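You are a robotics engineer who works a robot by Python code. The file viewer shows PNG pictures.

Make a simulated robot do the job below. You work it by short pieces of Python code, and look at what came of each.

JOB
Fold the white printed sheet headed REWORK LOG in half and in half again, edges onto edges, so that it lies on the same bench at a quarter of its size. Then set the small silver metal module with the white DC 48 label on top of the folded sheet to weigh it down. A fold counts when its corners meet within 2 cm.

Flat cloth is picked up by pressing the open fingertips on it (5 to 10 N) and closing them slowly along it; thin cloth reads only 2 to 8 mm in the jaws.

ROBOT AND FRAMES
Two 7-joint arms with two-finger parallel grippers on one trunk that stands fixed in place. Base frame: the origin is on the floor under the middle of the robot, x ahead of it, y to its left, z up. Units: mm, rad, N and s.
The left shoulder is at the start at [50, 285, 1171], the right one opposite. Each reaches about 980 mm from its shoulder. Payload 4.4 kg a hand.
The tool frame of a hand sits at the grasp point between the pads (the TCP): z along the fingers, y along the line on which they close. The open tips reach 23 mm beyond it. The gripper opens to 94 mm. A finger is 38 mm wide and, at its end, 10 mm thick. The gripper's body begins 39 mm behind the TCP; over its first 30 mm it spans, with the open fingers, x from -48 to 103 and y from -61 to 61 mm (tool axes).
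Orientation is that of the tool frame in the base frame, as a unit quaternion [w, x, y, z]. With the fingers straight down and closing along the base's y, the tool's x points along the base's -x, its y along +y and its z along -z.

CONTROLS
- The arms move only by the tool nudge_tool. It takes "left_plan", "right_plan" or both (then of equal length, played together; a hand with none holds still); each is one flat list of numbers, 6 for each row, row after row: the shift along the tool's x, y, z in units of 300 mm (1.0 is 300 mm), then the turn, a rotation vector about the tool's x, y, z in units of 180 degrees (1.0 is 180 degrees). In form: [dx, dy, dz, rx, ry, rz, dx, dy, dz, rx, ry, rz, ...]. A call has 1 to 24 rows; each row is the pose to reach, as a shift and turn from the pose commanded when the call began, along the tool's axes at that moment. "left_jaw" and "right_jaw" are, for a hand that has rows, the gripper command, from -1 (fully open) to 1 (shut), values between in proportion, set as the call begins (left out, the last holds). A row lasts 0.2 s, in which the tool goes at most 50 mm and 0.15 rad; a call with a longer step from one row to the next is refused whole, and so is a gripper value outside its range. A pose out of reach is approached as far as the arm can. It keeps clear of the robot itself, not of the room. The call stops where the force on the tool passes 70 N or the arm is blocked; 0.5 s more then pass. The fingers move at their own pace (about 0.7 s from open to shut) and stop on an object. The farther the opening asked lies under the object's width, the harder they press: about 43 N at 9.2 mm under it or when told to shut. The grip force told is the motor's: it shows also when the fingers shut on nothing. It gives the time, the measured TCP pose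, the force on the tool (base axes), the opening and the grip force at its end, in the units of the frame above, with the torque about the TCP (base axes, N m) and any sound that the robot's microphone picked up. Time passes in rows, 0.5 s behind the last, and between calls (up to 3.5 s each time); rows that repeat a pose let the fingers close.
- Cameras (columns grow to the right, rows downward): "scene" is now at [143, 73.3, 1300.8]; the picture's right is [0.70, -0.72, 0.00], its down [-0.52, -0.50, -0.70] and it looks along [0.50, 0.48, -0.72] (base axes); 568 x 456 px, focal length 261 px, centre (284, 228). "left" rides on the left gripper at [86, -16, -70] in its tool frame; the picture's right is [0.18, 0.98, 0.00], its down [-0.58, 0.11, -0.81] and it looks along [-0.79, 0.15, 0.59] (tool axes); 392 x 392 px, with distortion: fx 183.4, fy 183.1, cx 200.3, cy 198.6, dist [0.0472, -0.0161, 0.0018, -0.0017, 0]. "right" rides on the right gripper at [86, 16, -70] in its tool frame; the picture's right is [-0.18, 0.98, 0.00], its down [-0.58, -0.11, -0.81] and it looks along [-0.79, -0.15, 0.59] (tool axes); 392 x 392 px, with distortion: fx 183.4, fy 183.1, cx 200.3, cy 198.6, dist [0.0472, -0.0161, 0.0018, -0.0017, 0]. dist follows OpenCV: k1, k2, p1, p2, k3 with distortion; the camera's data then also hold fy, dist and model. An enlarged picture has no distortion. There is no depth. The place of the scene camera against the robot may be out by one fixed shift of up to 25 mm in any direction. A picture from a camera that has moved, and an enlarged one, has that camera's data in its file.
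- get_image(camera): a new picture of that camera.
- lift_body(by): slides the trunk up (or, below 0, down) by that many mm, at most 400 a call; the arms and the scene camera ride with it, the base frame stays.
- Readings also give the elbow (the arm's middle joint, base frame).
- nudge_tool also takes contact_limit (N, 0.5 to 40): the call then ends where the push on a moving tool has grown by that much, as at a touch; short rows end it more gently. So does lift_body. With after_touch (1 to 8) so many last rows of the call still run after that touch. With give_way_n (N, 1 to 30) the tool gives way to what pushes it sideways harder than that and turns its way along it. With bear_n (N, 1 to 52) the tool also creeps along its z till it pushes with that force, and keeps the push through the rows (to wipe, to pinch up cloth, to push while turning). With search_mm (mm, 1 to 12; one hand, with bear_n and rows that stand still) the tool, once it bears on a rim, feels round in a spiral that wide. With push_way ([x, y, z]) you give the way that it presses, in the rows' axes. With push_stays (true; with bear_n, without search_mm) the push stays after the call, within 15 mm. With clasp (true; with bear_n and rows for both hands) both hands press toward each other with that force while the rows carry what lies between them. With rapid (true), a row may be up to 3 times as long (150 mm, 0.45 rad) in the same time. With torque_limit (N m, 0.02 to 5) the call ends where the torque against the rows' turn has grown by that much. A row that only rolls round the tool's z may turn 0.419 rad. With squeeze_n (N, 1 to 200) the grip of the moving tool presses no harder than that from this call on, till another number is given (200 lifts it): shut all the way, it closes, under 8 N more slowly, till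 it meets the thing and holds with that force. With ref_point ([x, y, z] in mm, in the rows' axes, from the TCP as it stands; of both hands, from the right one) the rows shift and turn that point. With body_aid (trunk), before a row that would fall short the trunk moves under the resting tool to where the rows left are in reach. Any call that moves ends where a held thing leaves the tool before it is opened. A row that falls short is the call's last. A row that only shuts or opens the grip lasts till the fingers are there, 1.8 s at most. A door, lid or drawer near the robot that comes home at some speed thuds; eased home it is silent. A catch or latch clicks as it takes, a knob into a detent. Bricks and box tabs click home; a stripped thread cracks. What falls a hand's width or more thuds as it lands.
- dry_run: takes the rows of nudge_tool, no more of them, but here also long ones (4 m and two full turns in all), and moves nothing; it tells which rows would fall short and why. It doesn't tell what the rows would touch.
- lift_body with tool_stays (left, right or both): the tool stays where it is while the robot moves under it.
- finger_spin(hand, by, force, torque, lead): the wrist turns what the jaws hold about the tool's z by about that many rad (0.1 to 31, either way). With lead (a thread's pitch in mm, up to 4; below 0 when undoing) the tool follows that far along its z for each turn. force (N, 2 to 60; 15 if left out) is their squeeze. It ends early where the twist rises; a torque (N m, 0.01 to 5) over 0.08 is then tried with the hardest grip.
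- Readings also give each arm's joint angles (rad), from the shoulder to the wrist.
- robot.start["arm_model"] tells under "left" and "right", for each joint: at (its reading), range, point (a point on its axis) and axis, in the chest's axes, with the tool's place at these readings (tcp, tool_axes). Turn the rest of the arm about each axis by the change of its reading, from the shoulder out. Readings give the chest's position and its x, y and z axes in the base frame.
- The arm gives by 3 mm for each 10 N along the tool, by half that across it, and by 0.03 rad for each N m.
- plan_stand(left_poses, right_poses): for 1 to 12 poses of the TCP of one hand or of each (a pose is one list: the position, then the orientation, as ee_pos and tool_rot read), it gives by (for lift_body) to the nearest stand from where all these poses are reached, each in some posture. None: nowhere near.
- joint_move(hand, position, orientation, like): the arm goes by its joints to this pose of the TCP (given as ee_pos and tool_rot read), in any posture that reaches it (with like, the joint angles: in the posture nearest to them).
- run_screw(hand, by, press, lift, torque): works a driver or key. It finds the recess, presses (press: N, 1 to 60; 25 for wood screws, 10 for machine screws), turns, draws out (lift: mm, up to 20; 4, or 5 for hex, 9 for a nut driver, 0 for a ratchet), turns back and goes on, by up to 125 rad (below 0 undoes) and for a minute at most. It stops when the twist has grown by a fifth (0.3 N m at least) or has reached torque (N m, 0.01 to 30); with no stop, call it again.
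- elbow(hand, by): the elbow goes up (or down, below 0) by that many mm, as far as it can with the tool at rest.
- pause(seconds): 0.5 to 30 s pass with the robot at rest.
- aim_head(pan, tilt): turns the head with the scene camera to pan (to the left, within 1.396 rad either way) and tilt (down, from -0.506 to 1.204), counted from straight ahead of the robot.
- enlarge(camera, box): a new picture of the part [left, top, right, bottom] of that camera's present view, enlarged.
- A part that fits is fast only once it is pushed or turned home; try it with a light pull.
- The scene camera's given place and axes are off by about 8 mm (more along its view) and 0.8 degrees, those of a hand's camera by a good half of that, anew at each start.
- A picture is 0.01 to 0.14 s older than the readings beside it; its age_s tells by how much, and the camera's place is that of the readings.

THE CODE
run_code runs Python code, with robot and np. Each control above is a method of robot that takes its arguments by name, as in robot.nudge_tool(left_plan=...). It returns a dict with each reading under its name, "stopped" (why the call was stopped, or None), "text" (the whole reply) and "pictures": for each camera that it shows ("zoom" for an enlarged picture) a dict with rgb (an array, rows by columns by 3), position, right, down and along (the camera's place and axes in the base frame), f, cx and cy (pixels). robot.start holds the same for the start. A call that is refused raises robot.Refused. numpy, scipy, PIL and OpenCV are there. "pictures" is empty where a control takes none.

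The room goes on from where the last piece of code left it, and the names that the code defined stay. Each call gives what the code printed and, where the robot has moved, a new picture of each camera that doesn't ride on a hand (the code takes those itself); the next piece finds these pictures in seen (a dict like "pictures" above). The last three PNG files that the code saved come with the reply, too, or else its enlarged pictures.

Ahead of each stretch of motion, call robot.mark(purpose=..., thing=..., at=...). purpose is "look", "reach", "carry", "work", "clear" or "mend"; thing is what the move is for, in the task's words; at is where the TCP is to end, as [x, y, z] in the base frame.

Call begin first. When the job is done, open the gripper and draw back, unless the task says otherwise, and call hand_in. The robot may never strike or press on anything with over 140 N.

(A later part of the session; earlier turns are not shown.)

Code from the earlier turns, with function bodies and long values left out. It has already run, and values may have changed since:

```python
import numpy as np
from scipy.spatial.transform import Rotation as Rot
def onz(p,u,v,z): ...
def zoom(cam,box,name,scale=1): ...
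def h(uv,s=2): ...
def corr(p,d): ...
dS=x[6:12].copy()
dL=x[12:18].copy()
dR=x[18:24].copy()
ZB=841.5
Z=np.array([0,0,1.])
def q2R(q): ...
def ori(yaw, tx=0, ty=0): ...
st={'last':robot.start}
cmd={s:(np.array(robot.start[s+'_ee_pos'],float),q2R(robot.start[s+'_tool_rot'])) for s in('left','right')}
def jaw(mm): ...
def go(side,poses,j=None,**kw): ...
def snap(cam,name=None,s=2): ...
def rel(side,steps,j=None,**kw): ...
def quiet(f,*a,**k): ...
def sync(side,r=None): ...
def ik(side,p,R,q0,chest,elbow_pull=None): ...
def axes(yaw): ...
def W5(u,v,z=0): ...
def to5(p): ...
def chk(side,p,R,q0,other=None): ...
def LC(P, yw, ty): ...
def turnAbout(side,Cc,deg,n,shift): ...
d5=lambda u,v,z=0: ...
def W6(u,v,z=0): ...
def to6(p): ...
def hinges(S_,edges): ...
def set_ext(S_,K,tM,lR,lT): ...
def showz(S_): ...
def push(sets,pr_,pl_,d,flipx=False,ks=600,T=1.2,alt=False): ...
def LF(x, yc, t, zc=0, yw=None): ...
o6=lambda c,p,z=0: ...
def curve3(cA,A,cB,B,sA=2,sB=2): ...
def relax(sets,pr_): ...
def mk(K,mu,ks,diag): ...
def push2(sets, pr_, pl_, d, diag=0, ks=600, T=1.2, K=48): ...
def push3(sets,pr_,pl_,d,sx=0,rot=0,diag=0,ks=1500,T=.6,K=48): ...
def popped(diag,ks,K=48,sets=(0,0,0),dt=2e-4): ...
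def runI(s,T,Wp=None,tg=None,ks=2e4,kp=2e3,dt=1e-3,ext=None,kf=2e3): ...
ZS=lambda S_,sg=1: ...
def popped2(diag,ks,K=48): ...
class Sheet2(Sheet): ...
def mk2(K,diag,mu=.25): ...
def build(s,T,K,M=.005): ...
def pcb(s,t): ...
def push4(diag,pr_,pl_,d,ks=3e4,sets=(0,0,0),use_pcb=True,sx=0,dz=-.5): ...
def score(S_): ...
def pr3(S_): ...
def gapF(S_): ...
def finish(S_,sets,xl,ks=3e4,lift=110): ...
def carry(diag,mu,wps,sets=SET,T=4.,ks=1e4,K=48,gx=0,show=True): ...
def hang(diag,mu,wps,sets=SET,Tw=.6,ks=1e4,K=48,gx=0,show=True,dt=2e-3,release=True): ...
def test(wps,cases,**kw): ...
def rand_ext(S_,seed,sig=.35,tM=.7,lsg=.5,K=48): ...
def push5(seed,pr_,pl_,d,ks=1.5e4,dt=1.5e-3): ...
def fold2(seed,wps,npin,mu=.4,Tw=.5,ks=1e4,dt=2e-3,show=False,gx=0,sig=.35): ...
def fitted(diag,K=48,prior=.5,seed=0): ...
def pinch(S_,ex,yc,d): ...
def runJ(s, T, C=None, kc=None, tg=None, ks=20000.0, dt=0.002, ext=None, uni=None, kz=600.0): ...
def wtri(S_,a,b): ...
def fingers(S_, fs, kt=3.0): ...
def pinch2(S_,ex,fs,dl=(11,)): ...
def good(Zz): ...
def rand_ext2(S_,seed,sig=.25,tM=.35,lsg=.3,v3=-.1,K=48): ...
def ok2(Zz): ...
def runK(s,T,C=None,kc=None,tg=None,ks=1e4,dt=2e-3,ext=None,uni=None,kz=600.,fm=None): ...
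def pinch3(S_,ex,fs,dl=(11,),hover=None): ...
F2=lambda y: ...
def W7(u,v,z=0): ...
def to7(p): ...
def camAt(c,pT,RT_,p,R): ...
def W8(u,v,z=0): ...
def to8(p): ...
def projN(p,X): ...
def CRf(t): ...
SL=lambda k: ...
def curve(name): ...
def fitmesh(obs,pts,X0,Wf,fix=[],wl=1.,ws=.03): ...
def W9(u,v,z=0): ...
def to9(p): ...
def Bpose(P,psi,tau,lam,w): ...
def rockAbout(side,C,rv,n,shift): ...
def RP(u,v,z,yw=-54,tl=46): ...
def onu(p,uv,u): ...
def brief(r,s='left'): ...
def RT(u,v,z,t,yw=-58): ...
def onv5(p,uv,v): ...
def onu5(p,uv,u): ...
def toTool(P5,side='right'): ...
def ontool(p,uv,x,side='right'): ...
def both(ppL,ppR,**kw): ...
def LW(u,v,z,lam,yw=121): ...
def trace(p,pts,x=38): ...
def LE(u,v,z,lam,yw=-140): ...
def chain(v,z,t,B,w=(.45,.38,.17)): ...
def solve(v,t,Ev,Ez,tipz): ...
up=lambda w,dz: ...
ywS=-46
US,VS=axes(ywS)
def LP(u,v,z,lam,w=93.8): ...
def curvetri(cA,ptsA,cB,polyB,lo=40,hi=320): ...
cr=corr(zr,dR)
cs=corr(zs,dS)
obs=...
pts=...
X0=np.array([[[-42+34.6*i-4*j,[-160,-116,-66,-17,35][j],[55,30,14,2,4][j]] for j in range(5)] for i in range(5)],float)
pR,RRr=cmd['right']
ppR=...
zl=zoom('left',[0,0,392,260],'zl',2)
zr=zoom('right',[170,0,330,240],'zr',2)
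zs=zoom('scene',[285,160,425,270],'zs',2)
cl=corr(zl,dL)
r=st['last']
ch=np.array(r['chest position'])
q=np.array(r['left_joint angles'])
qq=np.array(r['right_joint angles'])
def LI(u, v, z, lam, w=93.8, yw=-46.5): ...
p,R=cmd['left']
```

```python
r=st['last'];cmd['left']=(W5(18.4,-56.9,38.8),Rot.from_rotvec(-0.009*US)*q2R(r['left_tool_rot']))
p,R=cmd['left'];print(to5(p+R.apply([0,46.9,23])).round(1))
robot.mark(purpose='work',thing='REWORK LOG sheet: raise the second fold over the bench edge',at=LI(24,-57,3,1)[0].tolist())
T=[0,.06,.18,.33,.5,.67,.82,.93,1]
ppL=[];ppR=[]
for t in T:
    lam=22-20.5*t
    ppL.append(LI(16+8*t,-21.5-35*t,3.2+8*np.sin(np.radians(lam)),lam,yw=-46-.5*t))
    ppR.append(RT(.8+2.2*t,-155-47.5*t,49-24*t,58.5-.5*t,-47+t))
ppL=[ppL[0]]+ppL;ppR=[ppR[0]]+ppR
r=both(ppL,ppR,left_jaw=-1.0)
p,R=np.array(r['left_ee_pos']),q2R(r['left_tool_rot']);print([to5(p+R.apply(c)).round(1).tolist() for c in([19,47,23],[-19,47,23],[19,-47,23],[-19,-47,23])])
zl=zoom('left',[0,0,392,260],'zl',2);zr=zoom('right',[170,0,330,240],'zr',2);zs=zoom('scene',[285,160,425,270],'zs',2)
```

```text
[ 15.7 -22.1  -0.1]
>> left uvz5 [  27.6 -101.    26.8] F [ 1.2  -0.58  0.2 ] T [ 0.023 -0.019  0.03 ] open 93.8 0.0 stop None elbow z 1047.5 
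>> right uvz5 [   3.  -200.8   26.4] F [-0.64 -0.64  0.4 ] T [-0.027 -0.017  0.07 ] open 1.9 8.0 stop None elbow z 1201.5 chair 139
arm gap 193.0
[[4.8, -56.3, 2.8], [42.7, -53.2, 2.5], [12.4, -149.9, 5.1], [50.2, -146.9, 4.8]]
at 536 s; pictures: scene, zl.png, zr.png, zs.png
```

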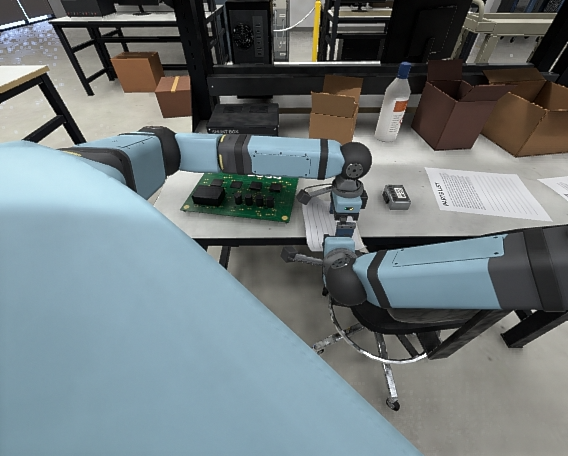

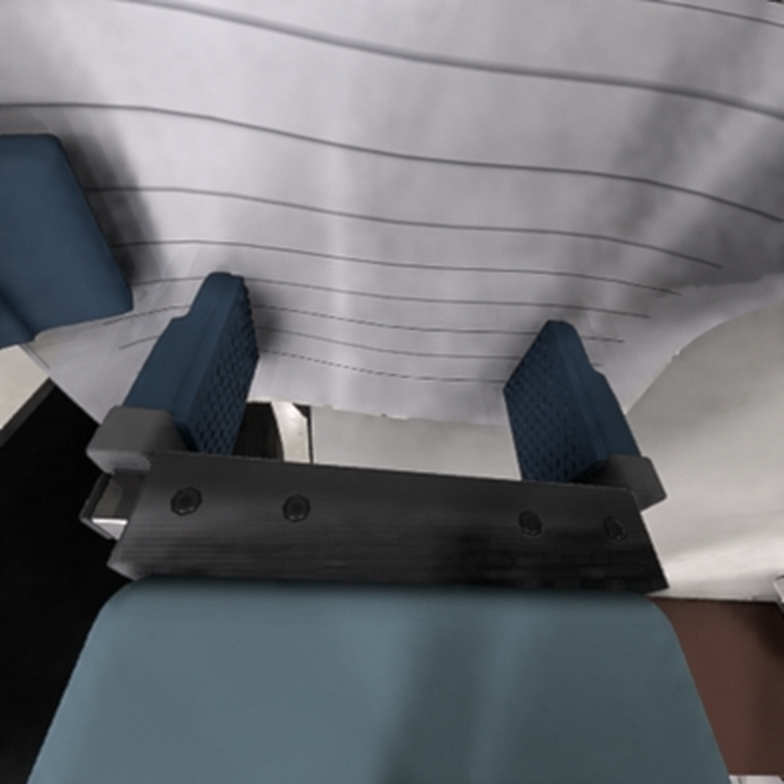

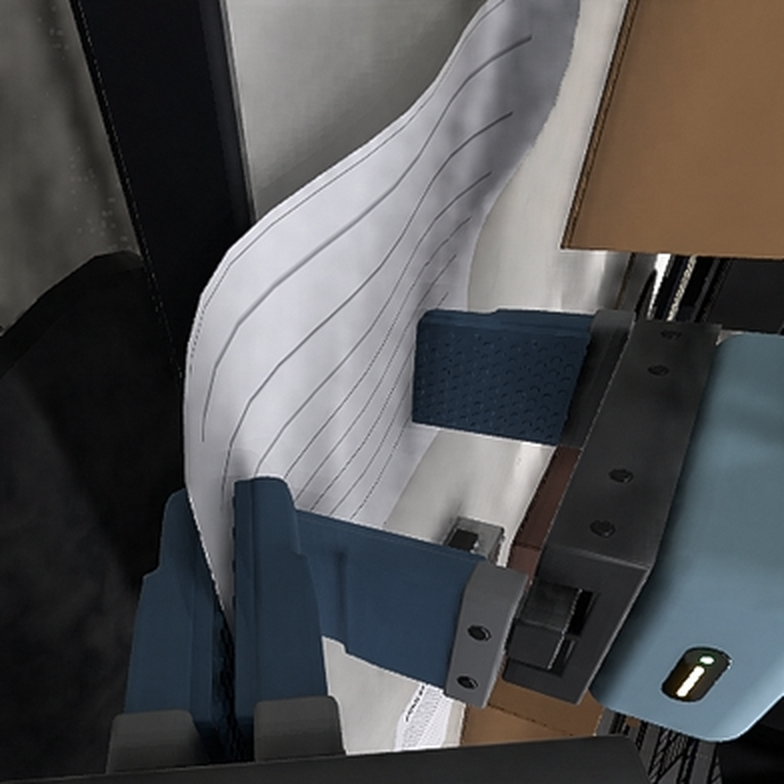

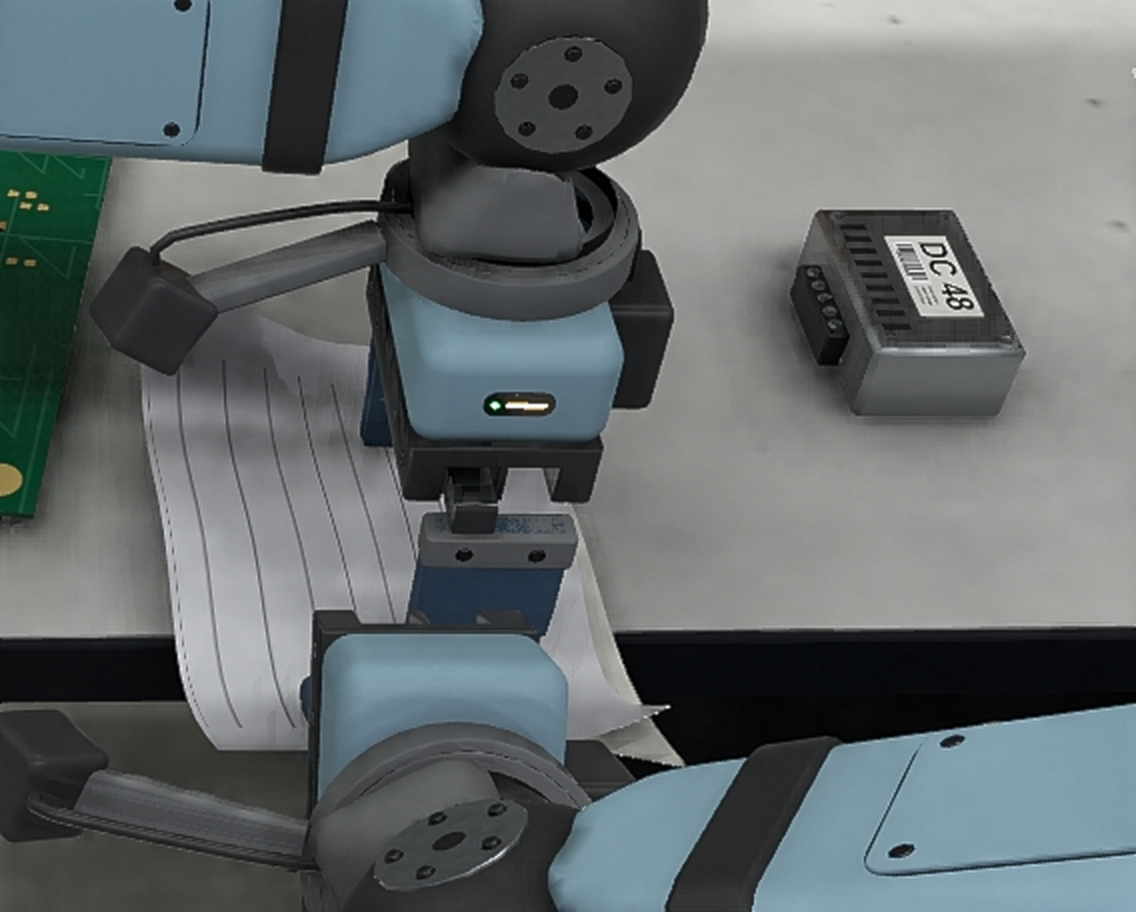

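```python
cl=corr(zl,dL);cr=corr(zr,dR);cs=corr(zs,dS)
for z in(1,4): print([to5(onz(cl,*h(uv),ZB+z)).round(1).tolist() for uv in[(723,267),(682,294),(649,316),(624,341)]])
obs=[(cl,'l2',[(130,4),(250,22),(400,54),(550,73),(680,88),(780,114)]),(cl,'l3',[(10,105),(150,108),(280,130),(400,155),(550,169),(670,185),(780,218)]),
(cl,'l4',[(90,190),(190,190),(300,206),(400,222),(520,230),(620,238)]),(cl,'l5',[(115,245),(200,242),(300,252),(400,265),(520,270),(600,277)]),(cl,'l6',[(130,284),(260,281),(340,291),(420,300),(520,303),(600,309)]),(cl,'l7',[(140,317),(260,308),(340,320),(420,330),(520,332)]),(cl,'l8',[(150,338),(265,329),(340,343),(420,355),(510,357)]),(cl,'l9',[(265,352),(340,366),(420,378),(500,381)]),(cl,'open',[(250,401),(310,405),(400,417),(500,426)]),(cl,'far',[(780,303),(720,326),(675,356),(630,408)]),(cl,'front',[(22,348),(50,380),(95,420)]),
(cr,'crease',[(185,440),(186,360),(200,295),(235,240),(320,180),(400,120),(445,60),(480,8)]),(cr,'l2',[(210,375),(240,320),(320,245),(390,185),(440,110),(475,68)]),(cr,'l3',[(228,450),(255,395),(330,315),(385,255),(425,195),(460,150)]),(cr,'l4',[(255,470),(290,415),(360,335),(410,265),(450,210)]),(cr,'l5',[(285,480),(340,405),(400,325),(440,255)]),(cr,'far',[(578,30),(555,110),(510,175),(475,235),(467,305)]),(cr,'open',[(388,520),(412,475),(438,428)]),
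(cs,'crease',[(141,385),(150,470),(168,570),(180,670),(200,728)]),(cs,'l2',[(182,420),(197,500),(212,600),(220,670)]),(cs,'l3',[(228,420),(247,500),(262,590),(273,670)]),(cs,'l4',[(275,420),(297,510),(314,590)]),(cs,'l5',[(315,420),(338,510),(355,600)]),(cs,'l6',[(350,425),(375,510),(392,610)]),(cs,'open',[(575,545),(590,630),(615,690)]),(cs,'far',[(260,315),(310,335),(365,346)]),(cs,'front',[(255,750),(305,750),(570,738),(620,727)])]
pts=[(cs,0.,0.,(220,750)),(cs,1.,0.,(670,706)),(cr,0.,0.,(188,485)),(cl,SL(4),.9,(723,267)),(cl,SL(5),.9,(682,294)),(cl,SL(6),.9,(649,316)),(cl,SL(7),.9,(624,341)),(cl,SL(7),.1,(103,325)),(cl,SL(8),.1,(120,348)),(cr,SL(2),.9,(531,38)),(cr,SL(3),.9,(512,113)),(cr,SL(4),.9,(490,173)),(cr,SL(5),.9,(470,218)),(cr,SL(6),.9,(456,255)),(cr,SL(2),.1,(203,441)),(cs,SL(3),.9,(223,360)),(cs,SL(4),.9,(264,368)),(cs,SL(5),.9,(299,376)),(cs,SL(2),.1,(241,728)),(cs,SL(3),.1,(294,726))]
X0=np.array([[[-38+34.6*i-7*j,[-210,-162,-110,-58,-6][j]+4*i,[26,4,4,3,4][j]] for j in range(5)] for i in range(5)],float)
G4=fitmesh(obs,pts,X0,W5,fix=[(2,3,2)])
```

```text
[[-17.2, -16.5, 1.0], [-6.5, -19.7, 1.0], [3.3, -22.6, 1.0], [14.9, -22.3, 1.0]]
[[-18.4, -19.7, 4.0], [-8.0, -22.8, 4.0], [1.5, -25.6, 4.0], [12.8, -25.3, 4.0]]
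rms image 1.12 max 3.1 mesh 2.3
( -68  -12  24)  ( -34   -9  23)  (  -3   -3   5)  (  31    3   2)  (  64    9   5)
( -64  -64  16)  ( -30  -59   9)  (   6  -55   3)  (  40  -49   1)  (  73  -44   4)
( -54 -117  21)  ( -22 -111  12)  (  12 -106  10)  (  46 -101   6)  (  78  -96   6)
( -46 -168  10)  ( -14 -163   6)  (  20 -157  10)  (  52 -154   2)  (  86 -148   2)
( -40 -214  33)  (  -7 -207  35)  (  26 -206  28)  (  58 -196  31)  (  89 -184  39)
at 536 s; pictures: none, as the robot has not moved
```

```python
ywT=-42.5;UT,VT=axes(ywT)
pp=[LI(23.5,-54,3,1,yw=-44.5),LI(23,-52.5,2,.6,yw=ywT),LI(23,-52.5,.5,.6,yw=ywT)];pp+=[pp[-1]]*2
r=quiet(go,'left',pp,bear_n=10,push_stays=True)
pR,RRr=cmd['right']
ppR=[(pR+dv*VT+(z-25)*Z,RRr) for dv,z in[(.5,22),(1.5,18),(3.5,15),(6,14),(9,14.5),(11,15.5),(12,16)]]
r=quiet(go,'right',ppR);brief(r,'left')
p,R=np.array(r['left_ee_pos']),q2R(r['left_tool_rot']);print([to5(p+R.apply(c)).round(1).tolist() for c in([19,47,23],[-19,47,23],[19,-47,23],[-19,-47,23])])
zl=zoom('left',[0,0,392,260],'zl',2);zr=zoom('right',[170,0,330,240],'zr',2);zs=zoom('scene',[285,160,425,270],'zs',2)
```

```text
>> left uvz5 [ 29.5 -99.2  23.5] F [-3.29 -4.23 11.52] T [-0.068  0.043 -0.24 ] open 93.2 0.1 stop None elbow z 1043.0 
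>> right uvz5 [   0.2 -190.6   17.5] F [-0.39 -3.03  0.4 ] T [ 0.014 -0.063 -0.05 ] open 1.9 8.6 stop None elbow z 1197.4 chair 135
>> left uvz5 [ 32.  -97.3  23.6] F [1.1 3.1 9.3] T [ 0.345 -0.099  0.01 ] open 93.2 0.1 stop None elbow z 1043.3 
[[6.3, -53.6, 0.8], [43.9, -47.9, 0.9], [20.3, -146.5, 0.3], [57.8, -140.9, 0.4]]
at 539 s; pictures: scene, zl.png, zr.png, zs.png
```

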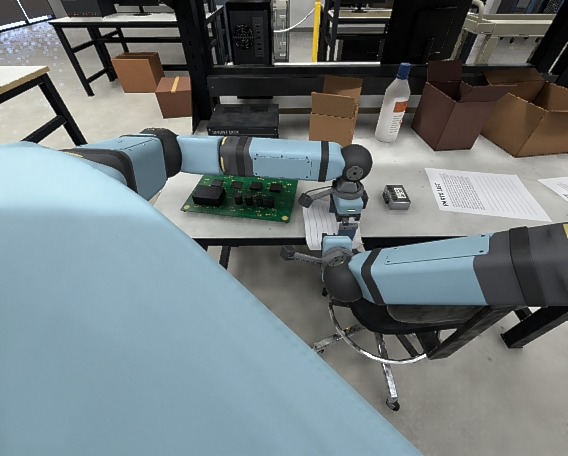

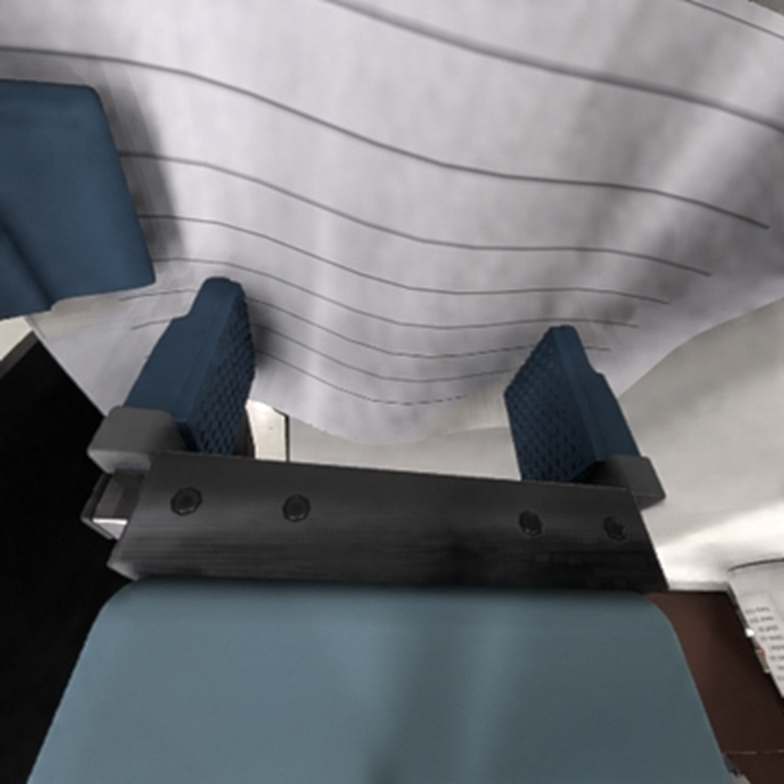

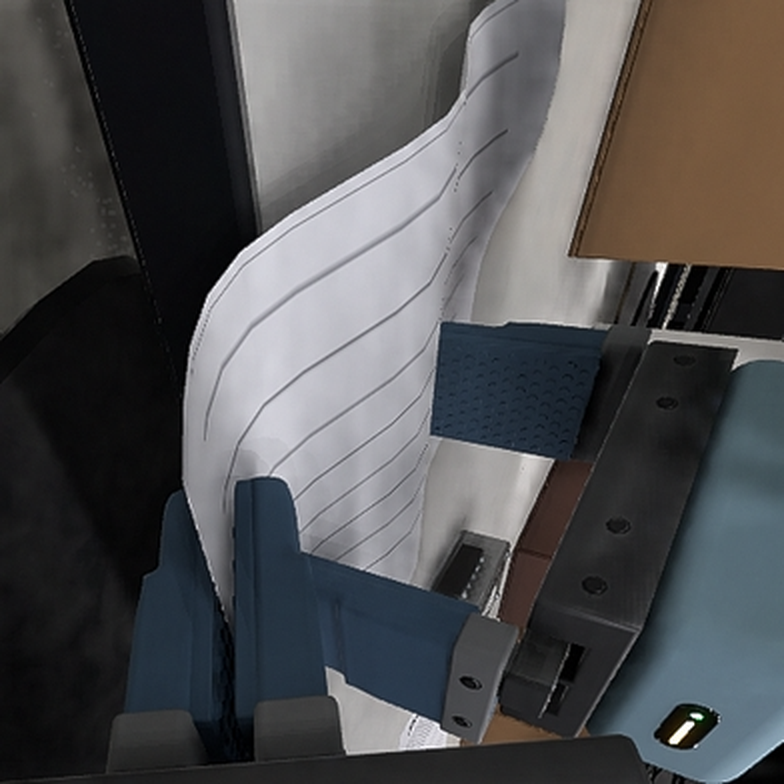

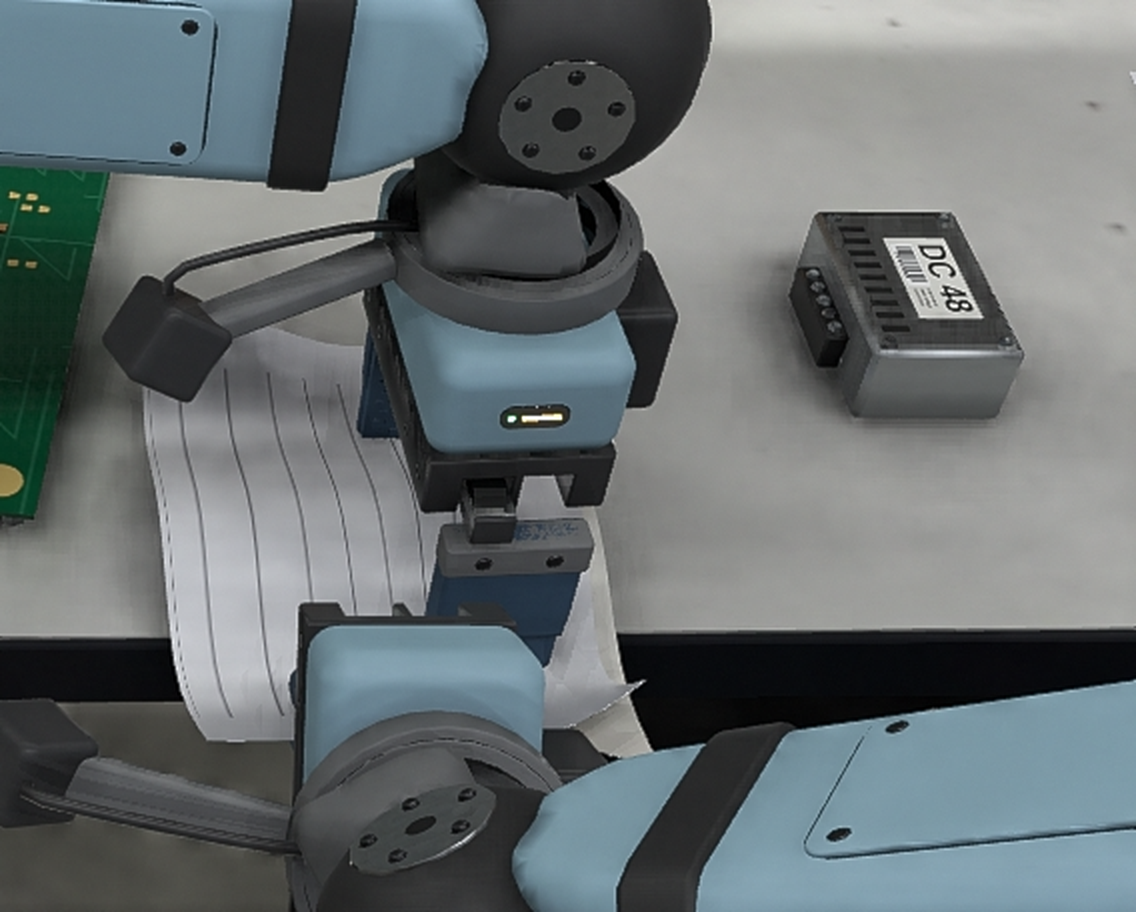

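```python
robot.mark(purpose='work',thing='REWORK LOG sheet: slide the ridge of the second fold onto the bench',at=(cmd['left'][0]+30*VT).tolist())
p0,Ra=cmd['left'];C=p0+Ra.apply([0,50,23]);pR,RRr=cmd['right']
S=[0.5,2,5,10,16,22,27,30,31];LAM=[.7,1.5,2,2,2,2,1.6,1,.7];DZ=[3,6.5,9,10,10.5,10.5,10,9.5,9.5]
ppL=[];ppR=[]
for s,lam,dz in zip(S,LAM,DZ):
    Q=Rot.from_rotvec(np.radians(-lam)*UT);ppL.append((C+Q.apply(p0-C)+s*VT,Q*Ra));ppR.append((pR+(s-1*min(1,s/5))*VT+dz*Z,RRr))
r=both(ppL,ppR)
p,R=np.array(r['left_ee_pos']),q2R(r['left_tool_rot']);print([to5(p+R.apply(c)).round(1).tolist() for c in([19,47,23],[-19,47,23],[19,-47,23],[-19,-47,23])])
zl=zoom('left',[0,0,392,260],'zl',2);zr=zoom('right',[170,0,330,240],'zr',2);zs=zoom('scene',[285,160,425,270],'zs',2)
```

```text
>> left uvz5 [ 26.3 -66.8  25.1] F [ 0.48  0.12 14.4 ] T [-0.64   0.068  0.03 ] open 93.4 0.3 stop None elbow z 1046.7 
>> right uvz5 [  -3.4 -161.1   24.7] F [  0.54  -1.72 -10.1 ] T [-0.346  0.113 -0.07 ] open 2.4 10.5 stop None elbow z 1151.0 chair 116
arm gap 190.0
[[0.4, -24.1, 0.4], [38.0, -18.4, 0.2], [14.5, -117.0, 4.1], [52.1, -111.3, 3.8]]
at 542 s; pictures: scene, zl.png, zr.png, zs.png
```

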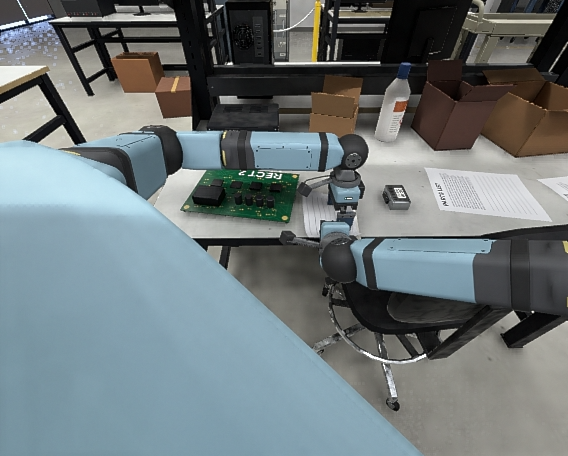

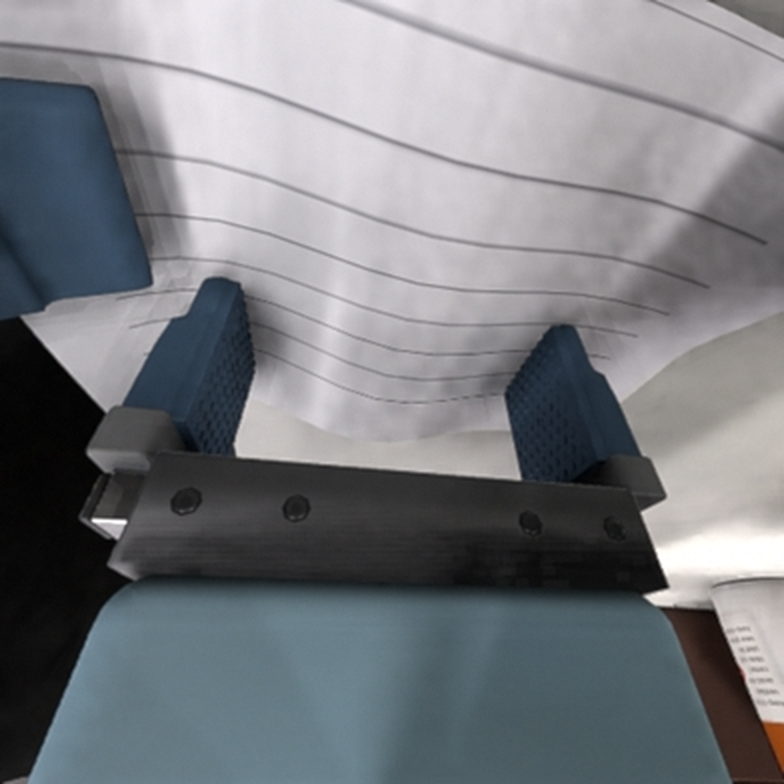

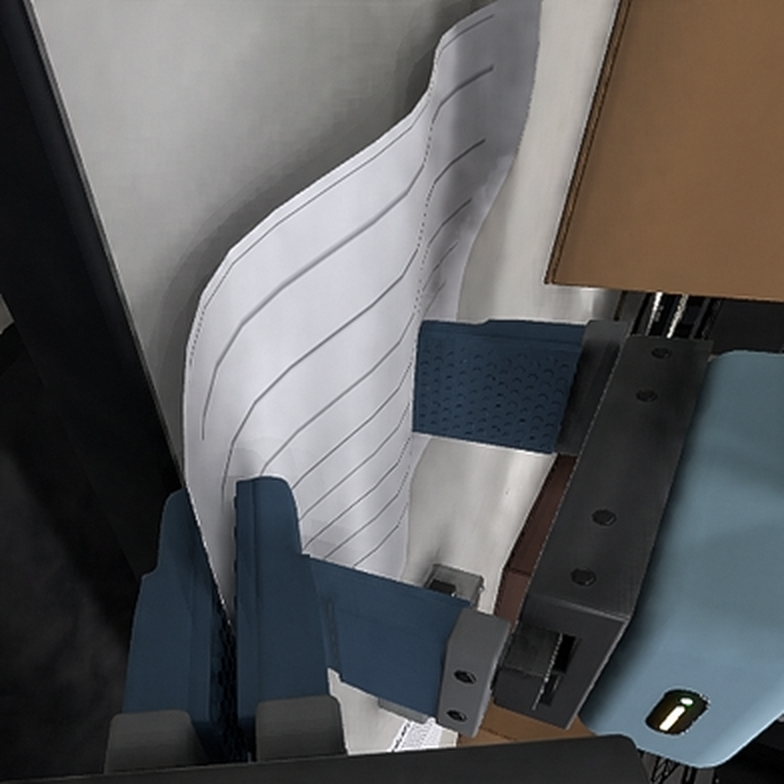

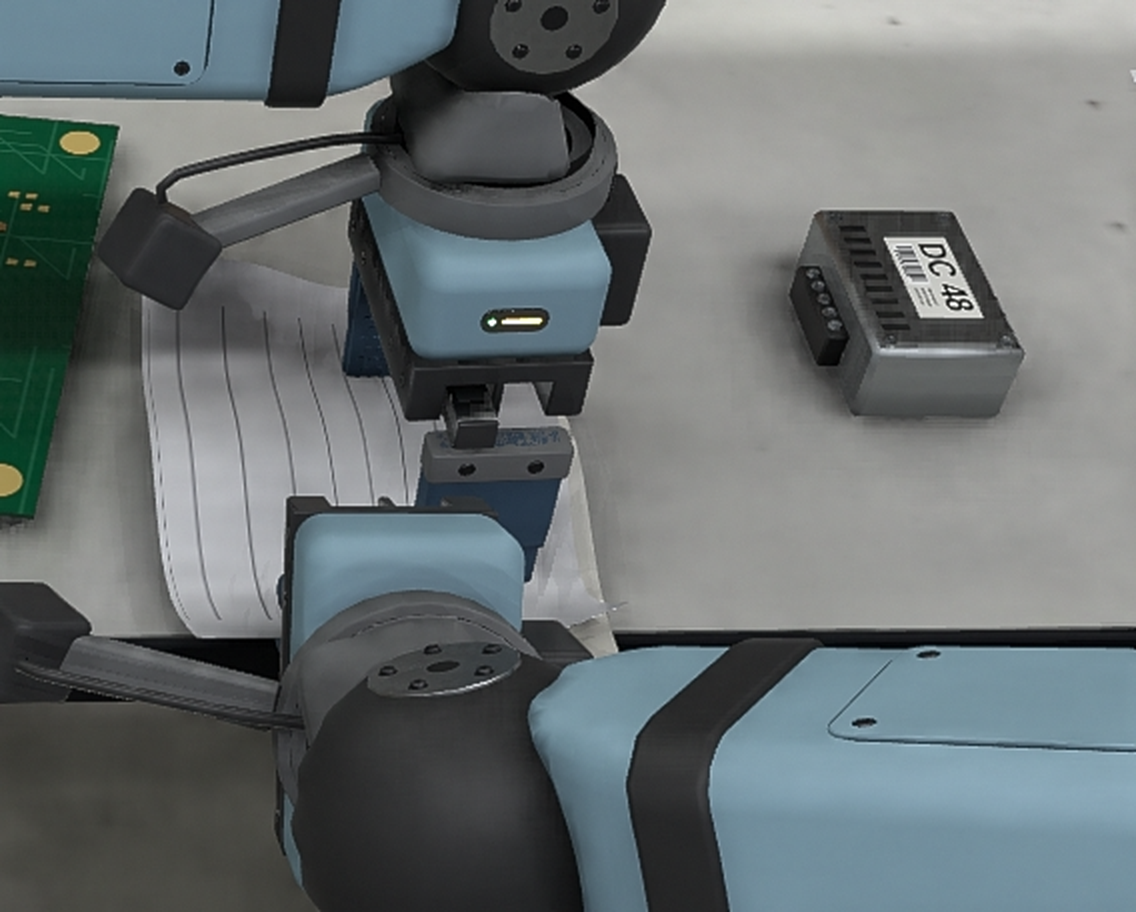

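```python
p0,Ra=cmd['left'];C=p0+Ra.apply([0,-50,23]);pR,RRr=cmd['right']
robot.mark(purpose='clear',thing='REWORK LOG sheet, near edge',at=(pR-40*VT).tolist())
ppL=[(p0-.5*Z,Ra),(p0-1.0*Z,Ra),(p0-1.2*Z,Ra)];ppR=[(pR-1.5*Z,RRr),(pR-3*Z,RRr),(pR-3.5*Z,RRr)]
r=both(ppL,ppR)
p,R=np.array(r['left_ee_pos']),q2R(r['left_tool_rot']);print([to5(p+R.apply(c)).round(1).tolist() for c in([19,47,23],[-19,47,23],[19,-47,23],[-19,-47,23])])
pR=cmd['right'][0]
r=quiet(go,'right',[(pR,RRr)]*3+[(pR-s*VT+dz*Z,RRr) for s,dz in[(3,0),(10,0),(20,1),(31,3),(39,7),(42,10)]],jaw(20));brief(r,'left')
p,R=np.array(r['left_ee_pos']),q2R(r['left_tool_rot']);print([to5(p+R.apply(c)).round(1).tolist() for c in([19,47,23],[-19,47,23],[19,-47,23],[-19,-47,23])])
zl=zoom('left',[0,0,392,260],'zl',2);zr=zoom('right',[170,0,330,240],'zr',2);zs=zoom('scene',[285,160,425,270],'zs',2)
```

```text
>> left uvz5 [ 26.2 -66.7  25.3] F [ 1.61  0.88 14.4 ] T [-0.406  0.071  0.08 ] open 93.4 0.0 stop None elbow z 1046.7 
>> right uvz5 [  -3.1 -160.6   22.3] F [ 0.03 -2.98 -3.9 ] T [-0.113 -0.076 -0.24 ] open 1.7 8.7 stop None elbow z 1150.1 chair 116
arm gap 190.0
[[0.3, -23.8, 1.0], [37.8, -18.0, 0.9], [14.7, -116.7, 3.8], [52.2, -110.9, 3.6]]
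>> right uvz5 [   3.  -201.2   33.2] F [0.53 0.34 0.3 ] T [-0.02  -0.009  0.02 ] open 19.9 0.1 stop None elbow z 1192.0 chair 139
>> left uvz5 [ 27.3 -68.   25. ] F [ 0.64 -0.   12.8 ] T [0.048 0.012 0.05 ] open 93.9 1.6 stop None elbow z 1051.5 
[[1.6, -24.8, 1.1], [39.2, -19.2, 1.1], [15.6, -117.8, 2.9], [53.1, -112.1, 2.9]]
at 546 s; pictures: scene, zl.png, zr.png, zs.png
```

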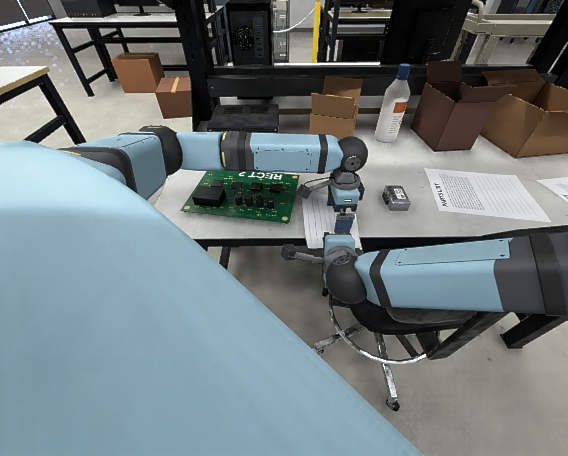

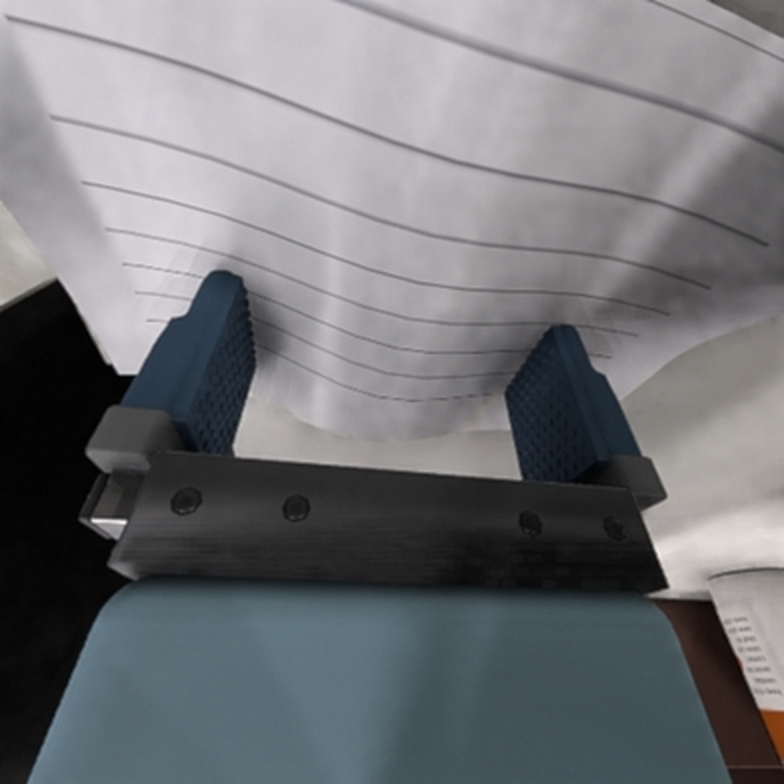

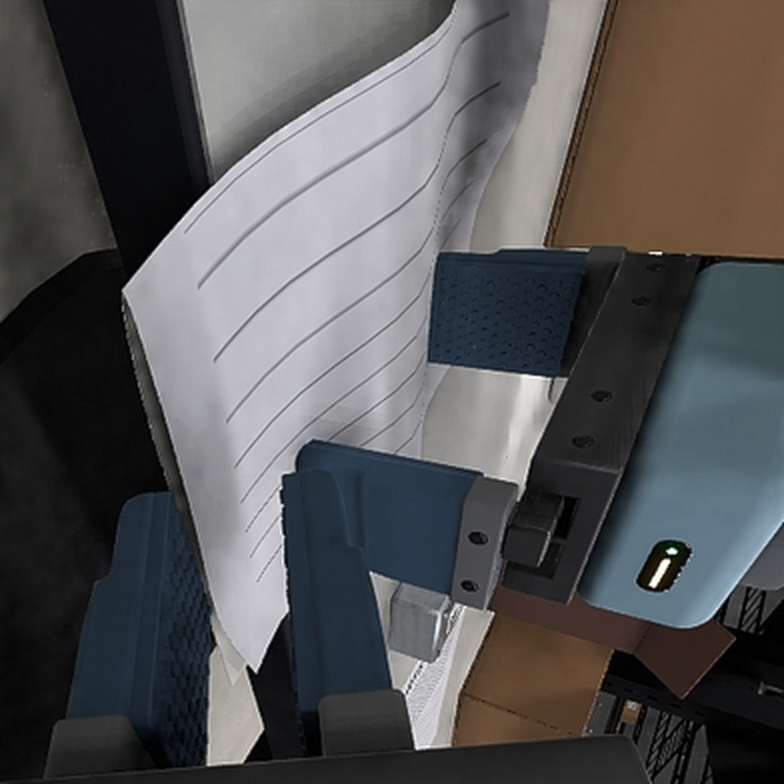

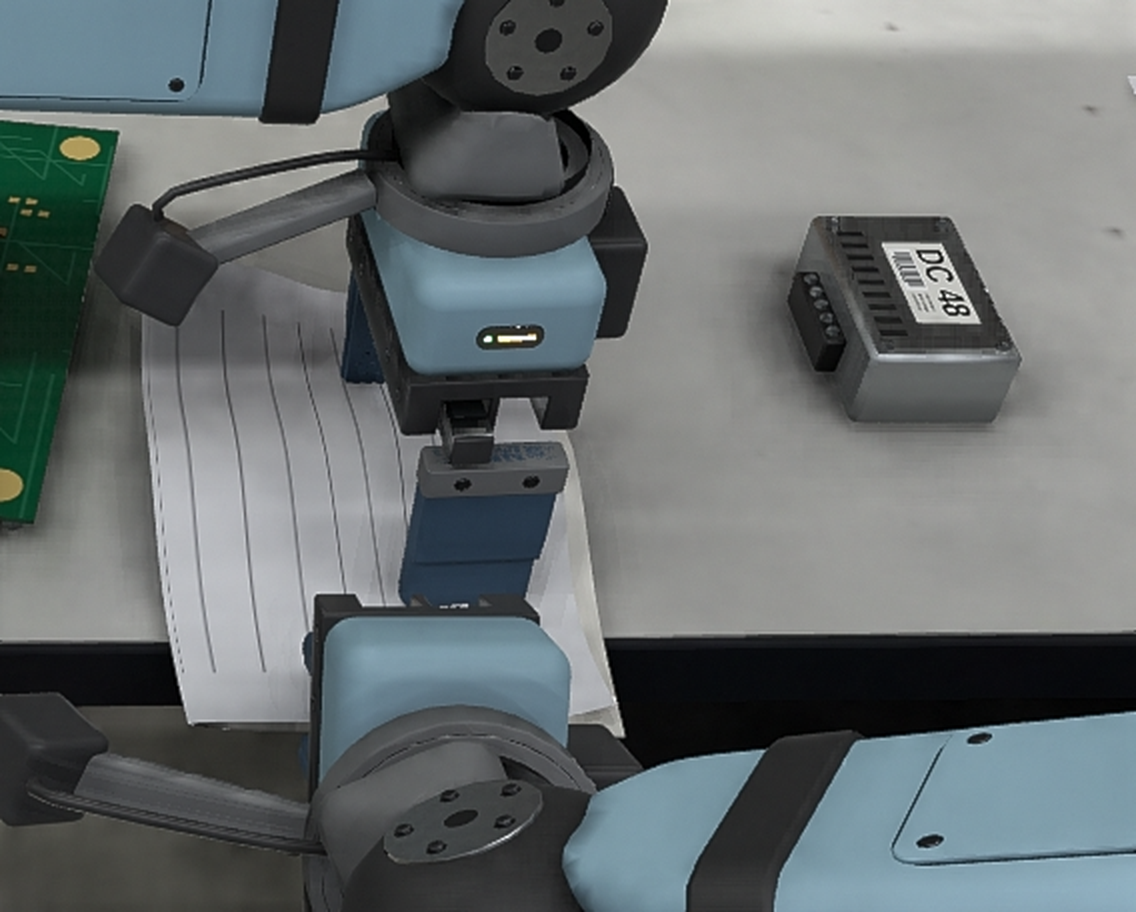

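```python
sync('left')
robot.mark(purpose='work',thing='REWORK LOG sheet: pinch the second fold',at=(cmd['left'][0]+14*Z).tolist())
r=quiet(rel,'left',[(Z*0,UT*a) for a in (.3,.6,.7,.7,.7)],jaw(68),bear_n=14,squeeze_n=20)
zl=zoom('left',[0,0,392,260],'zl',2);zr=zoom('right',[170,0,330,240],'zr',2);zs=zoom('scene',[285,160,425,270],'zs',2)
```

```text
>> left uvz5 [ 27.2 -68.1  27.9] F [ 0.81 -1.59 16.01] T [-0.179 -0.125 -0.14 ] open 70.2 3.4 stop None elbow z 1051.7
at 548 s; pictures: scene, zl.png, zr.png, zs.png
```

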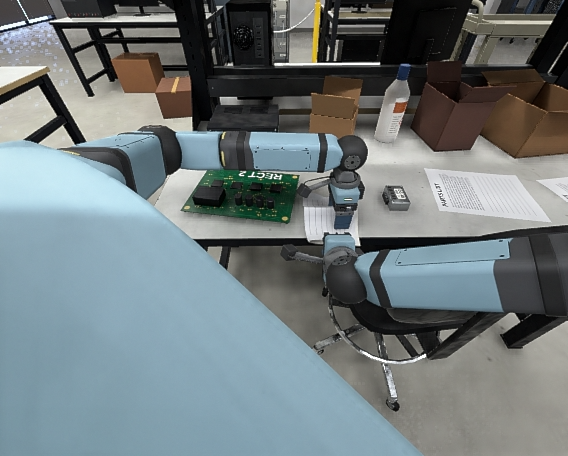

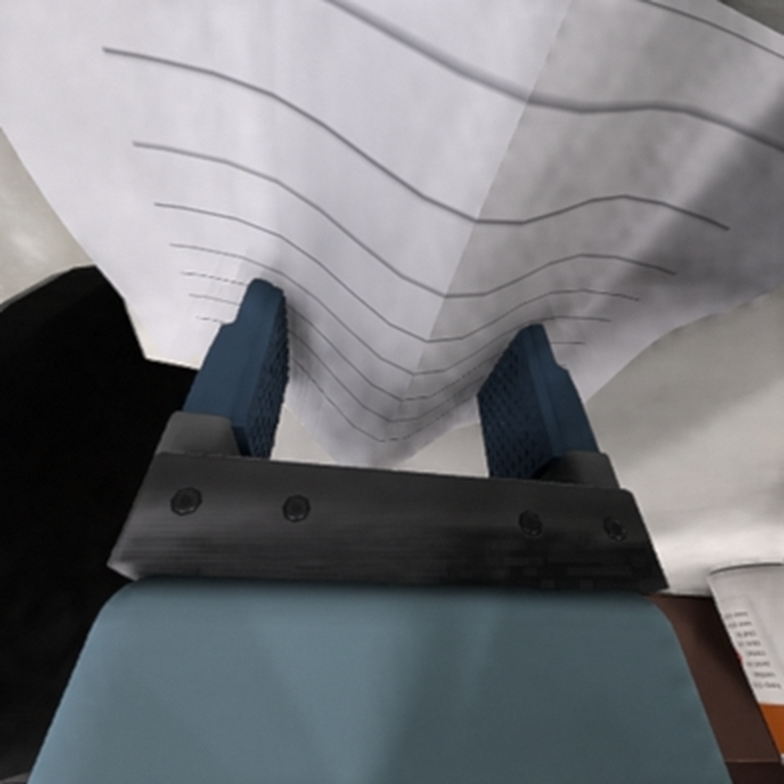

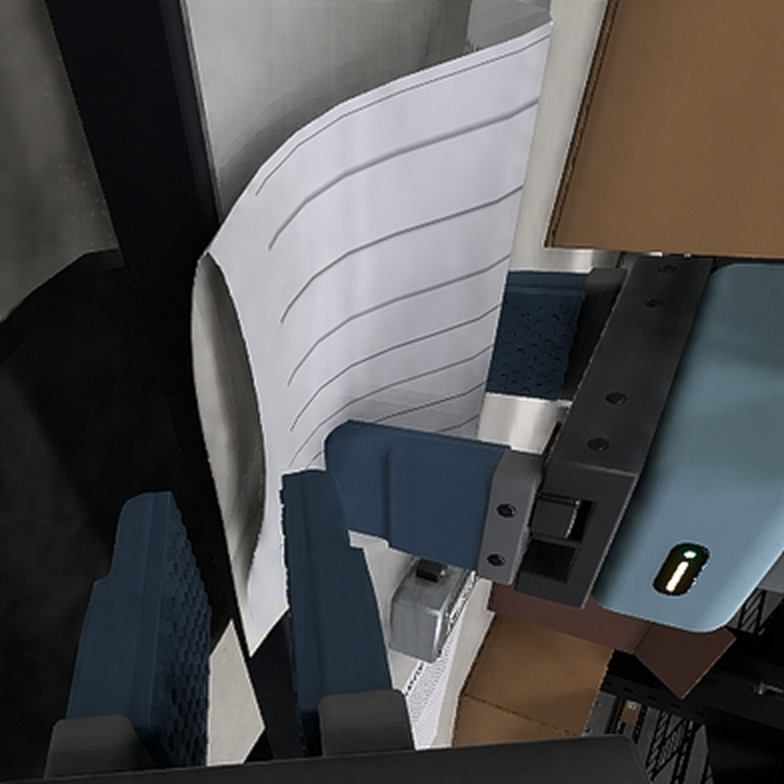

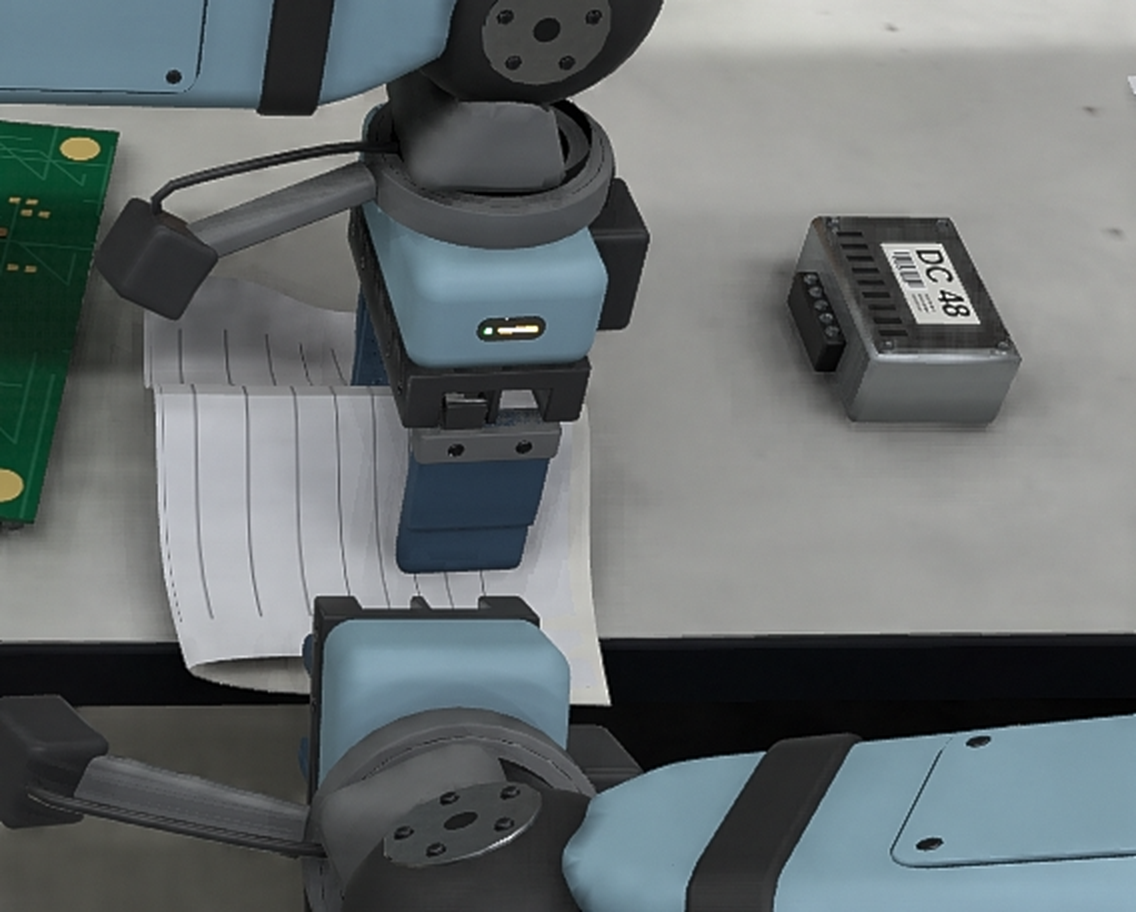

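```python
r=quiet(rel,'left',[(Z*0,Z*0)]*5,jaw(28),bear_n=6,squeeze_n=20)
pl=snap('left','l0');zr=zoom('right',[170,0,350,240],'r0',2);zs=zoom('scene',[285,160,425,270],'zs',2)
```

```text
>> left uvz5 [ 26.3 -65.7  23.3] F [-0.59  0.72  3.53] T [-0.001  0.014 -0.02 ] open 27.7 0.3 stop stopped in row 2 (left hand): the held thing left the tool; the commanded pose is now the measured one elbow z 1049.4
at 551 s; pictures: scene, l0.png, r0.png, zs.png
```

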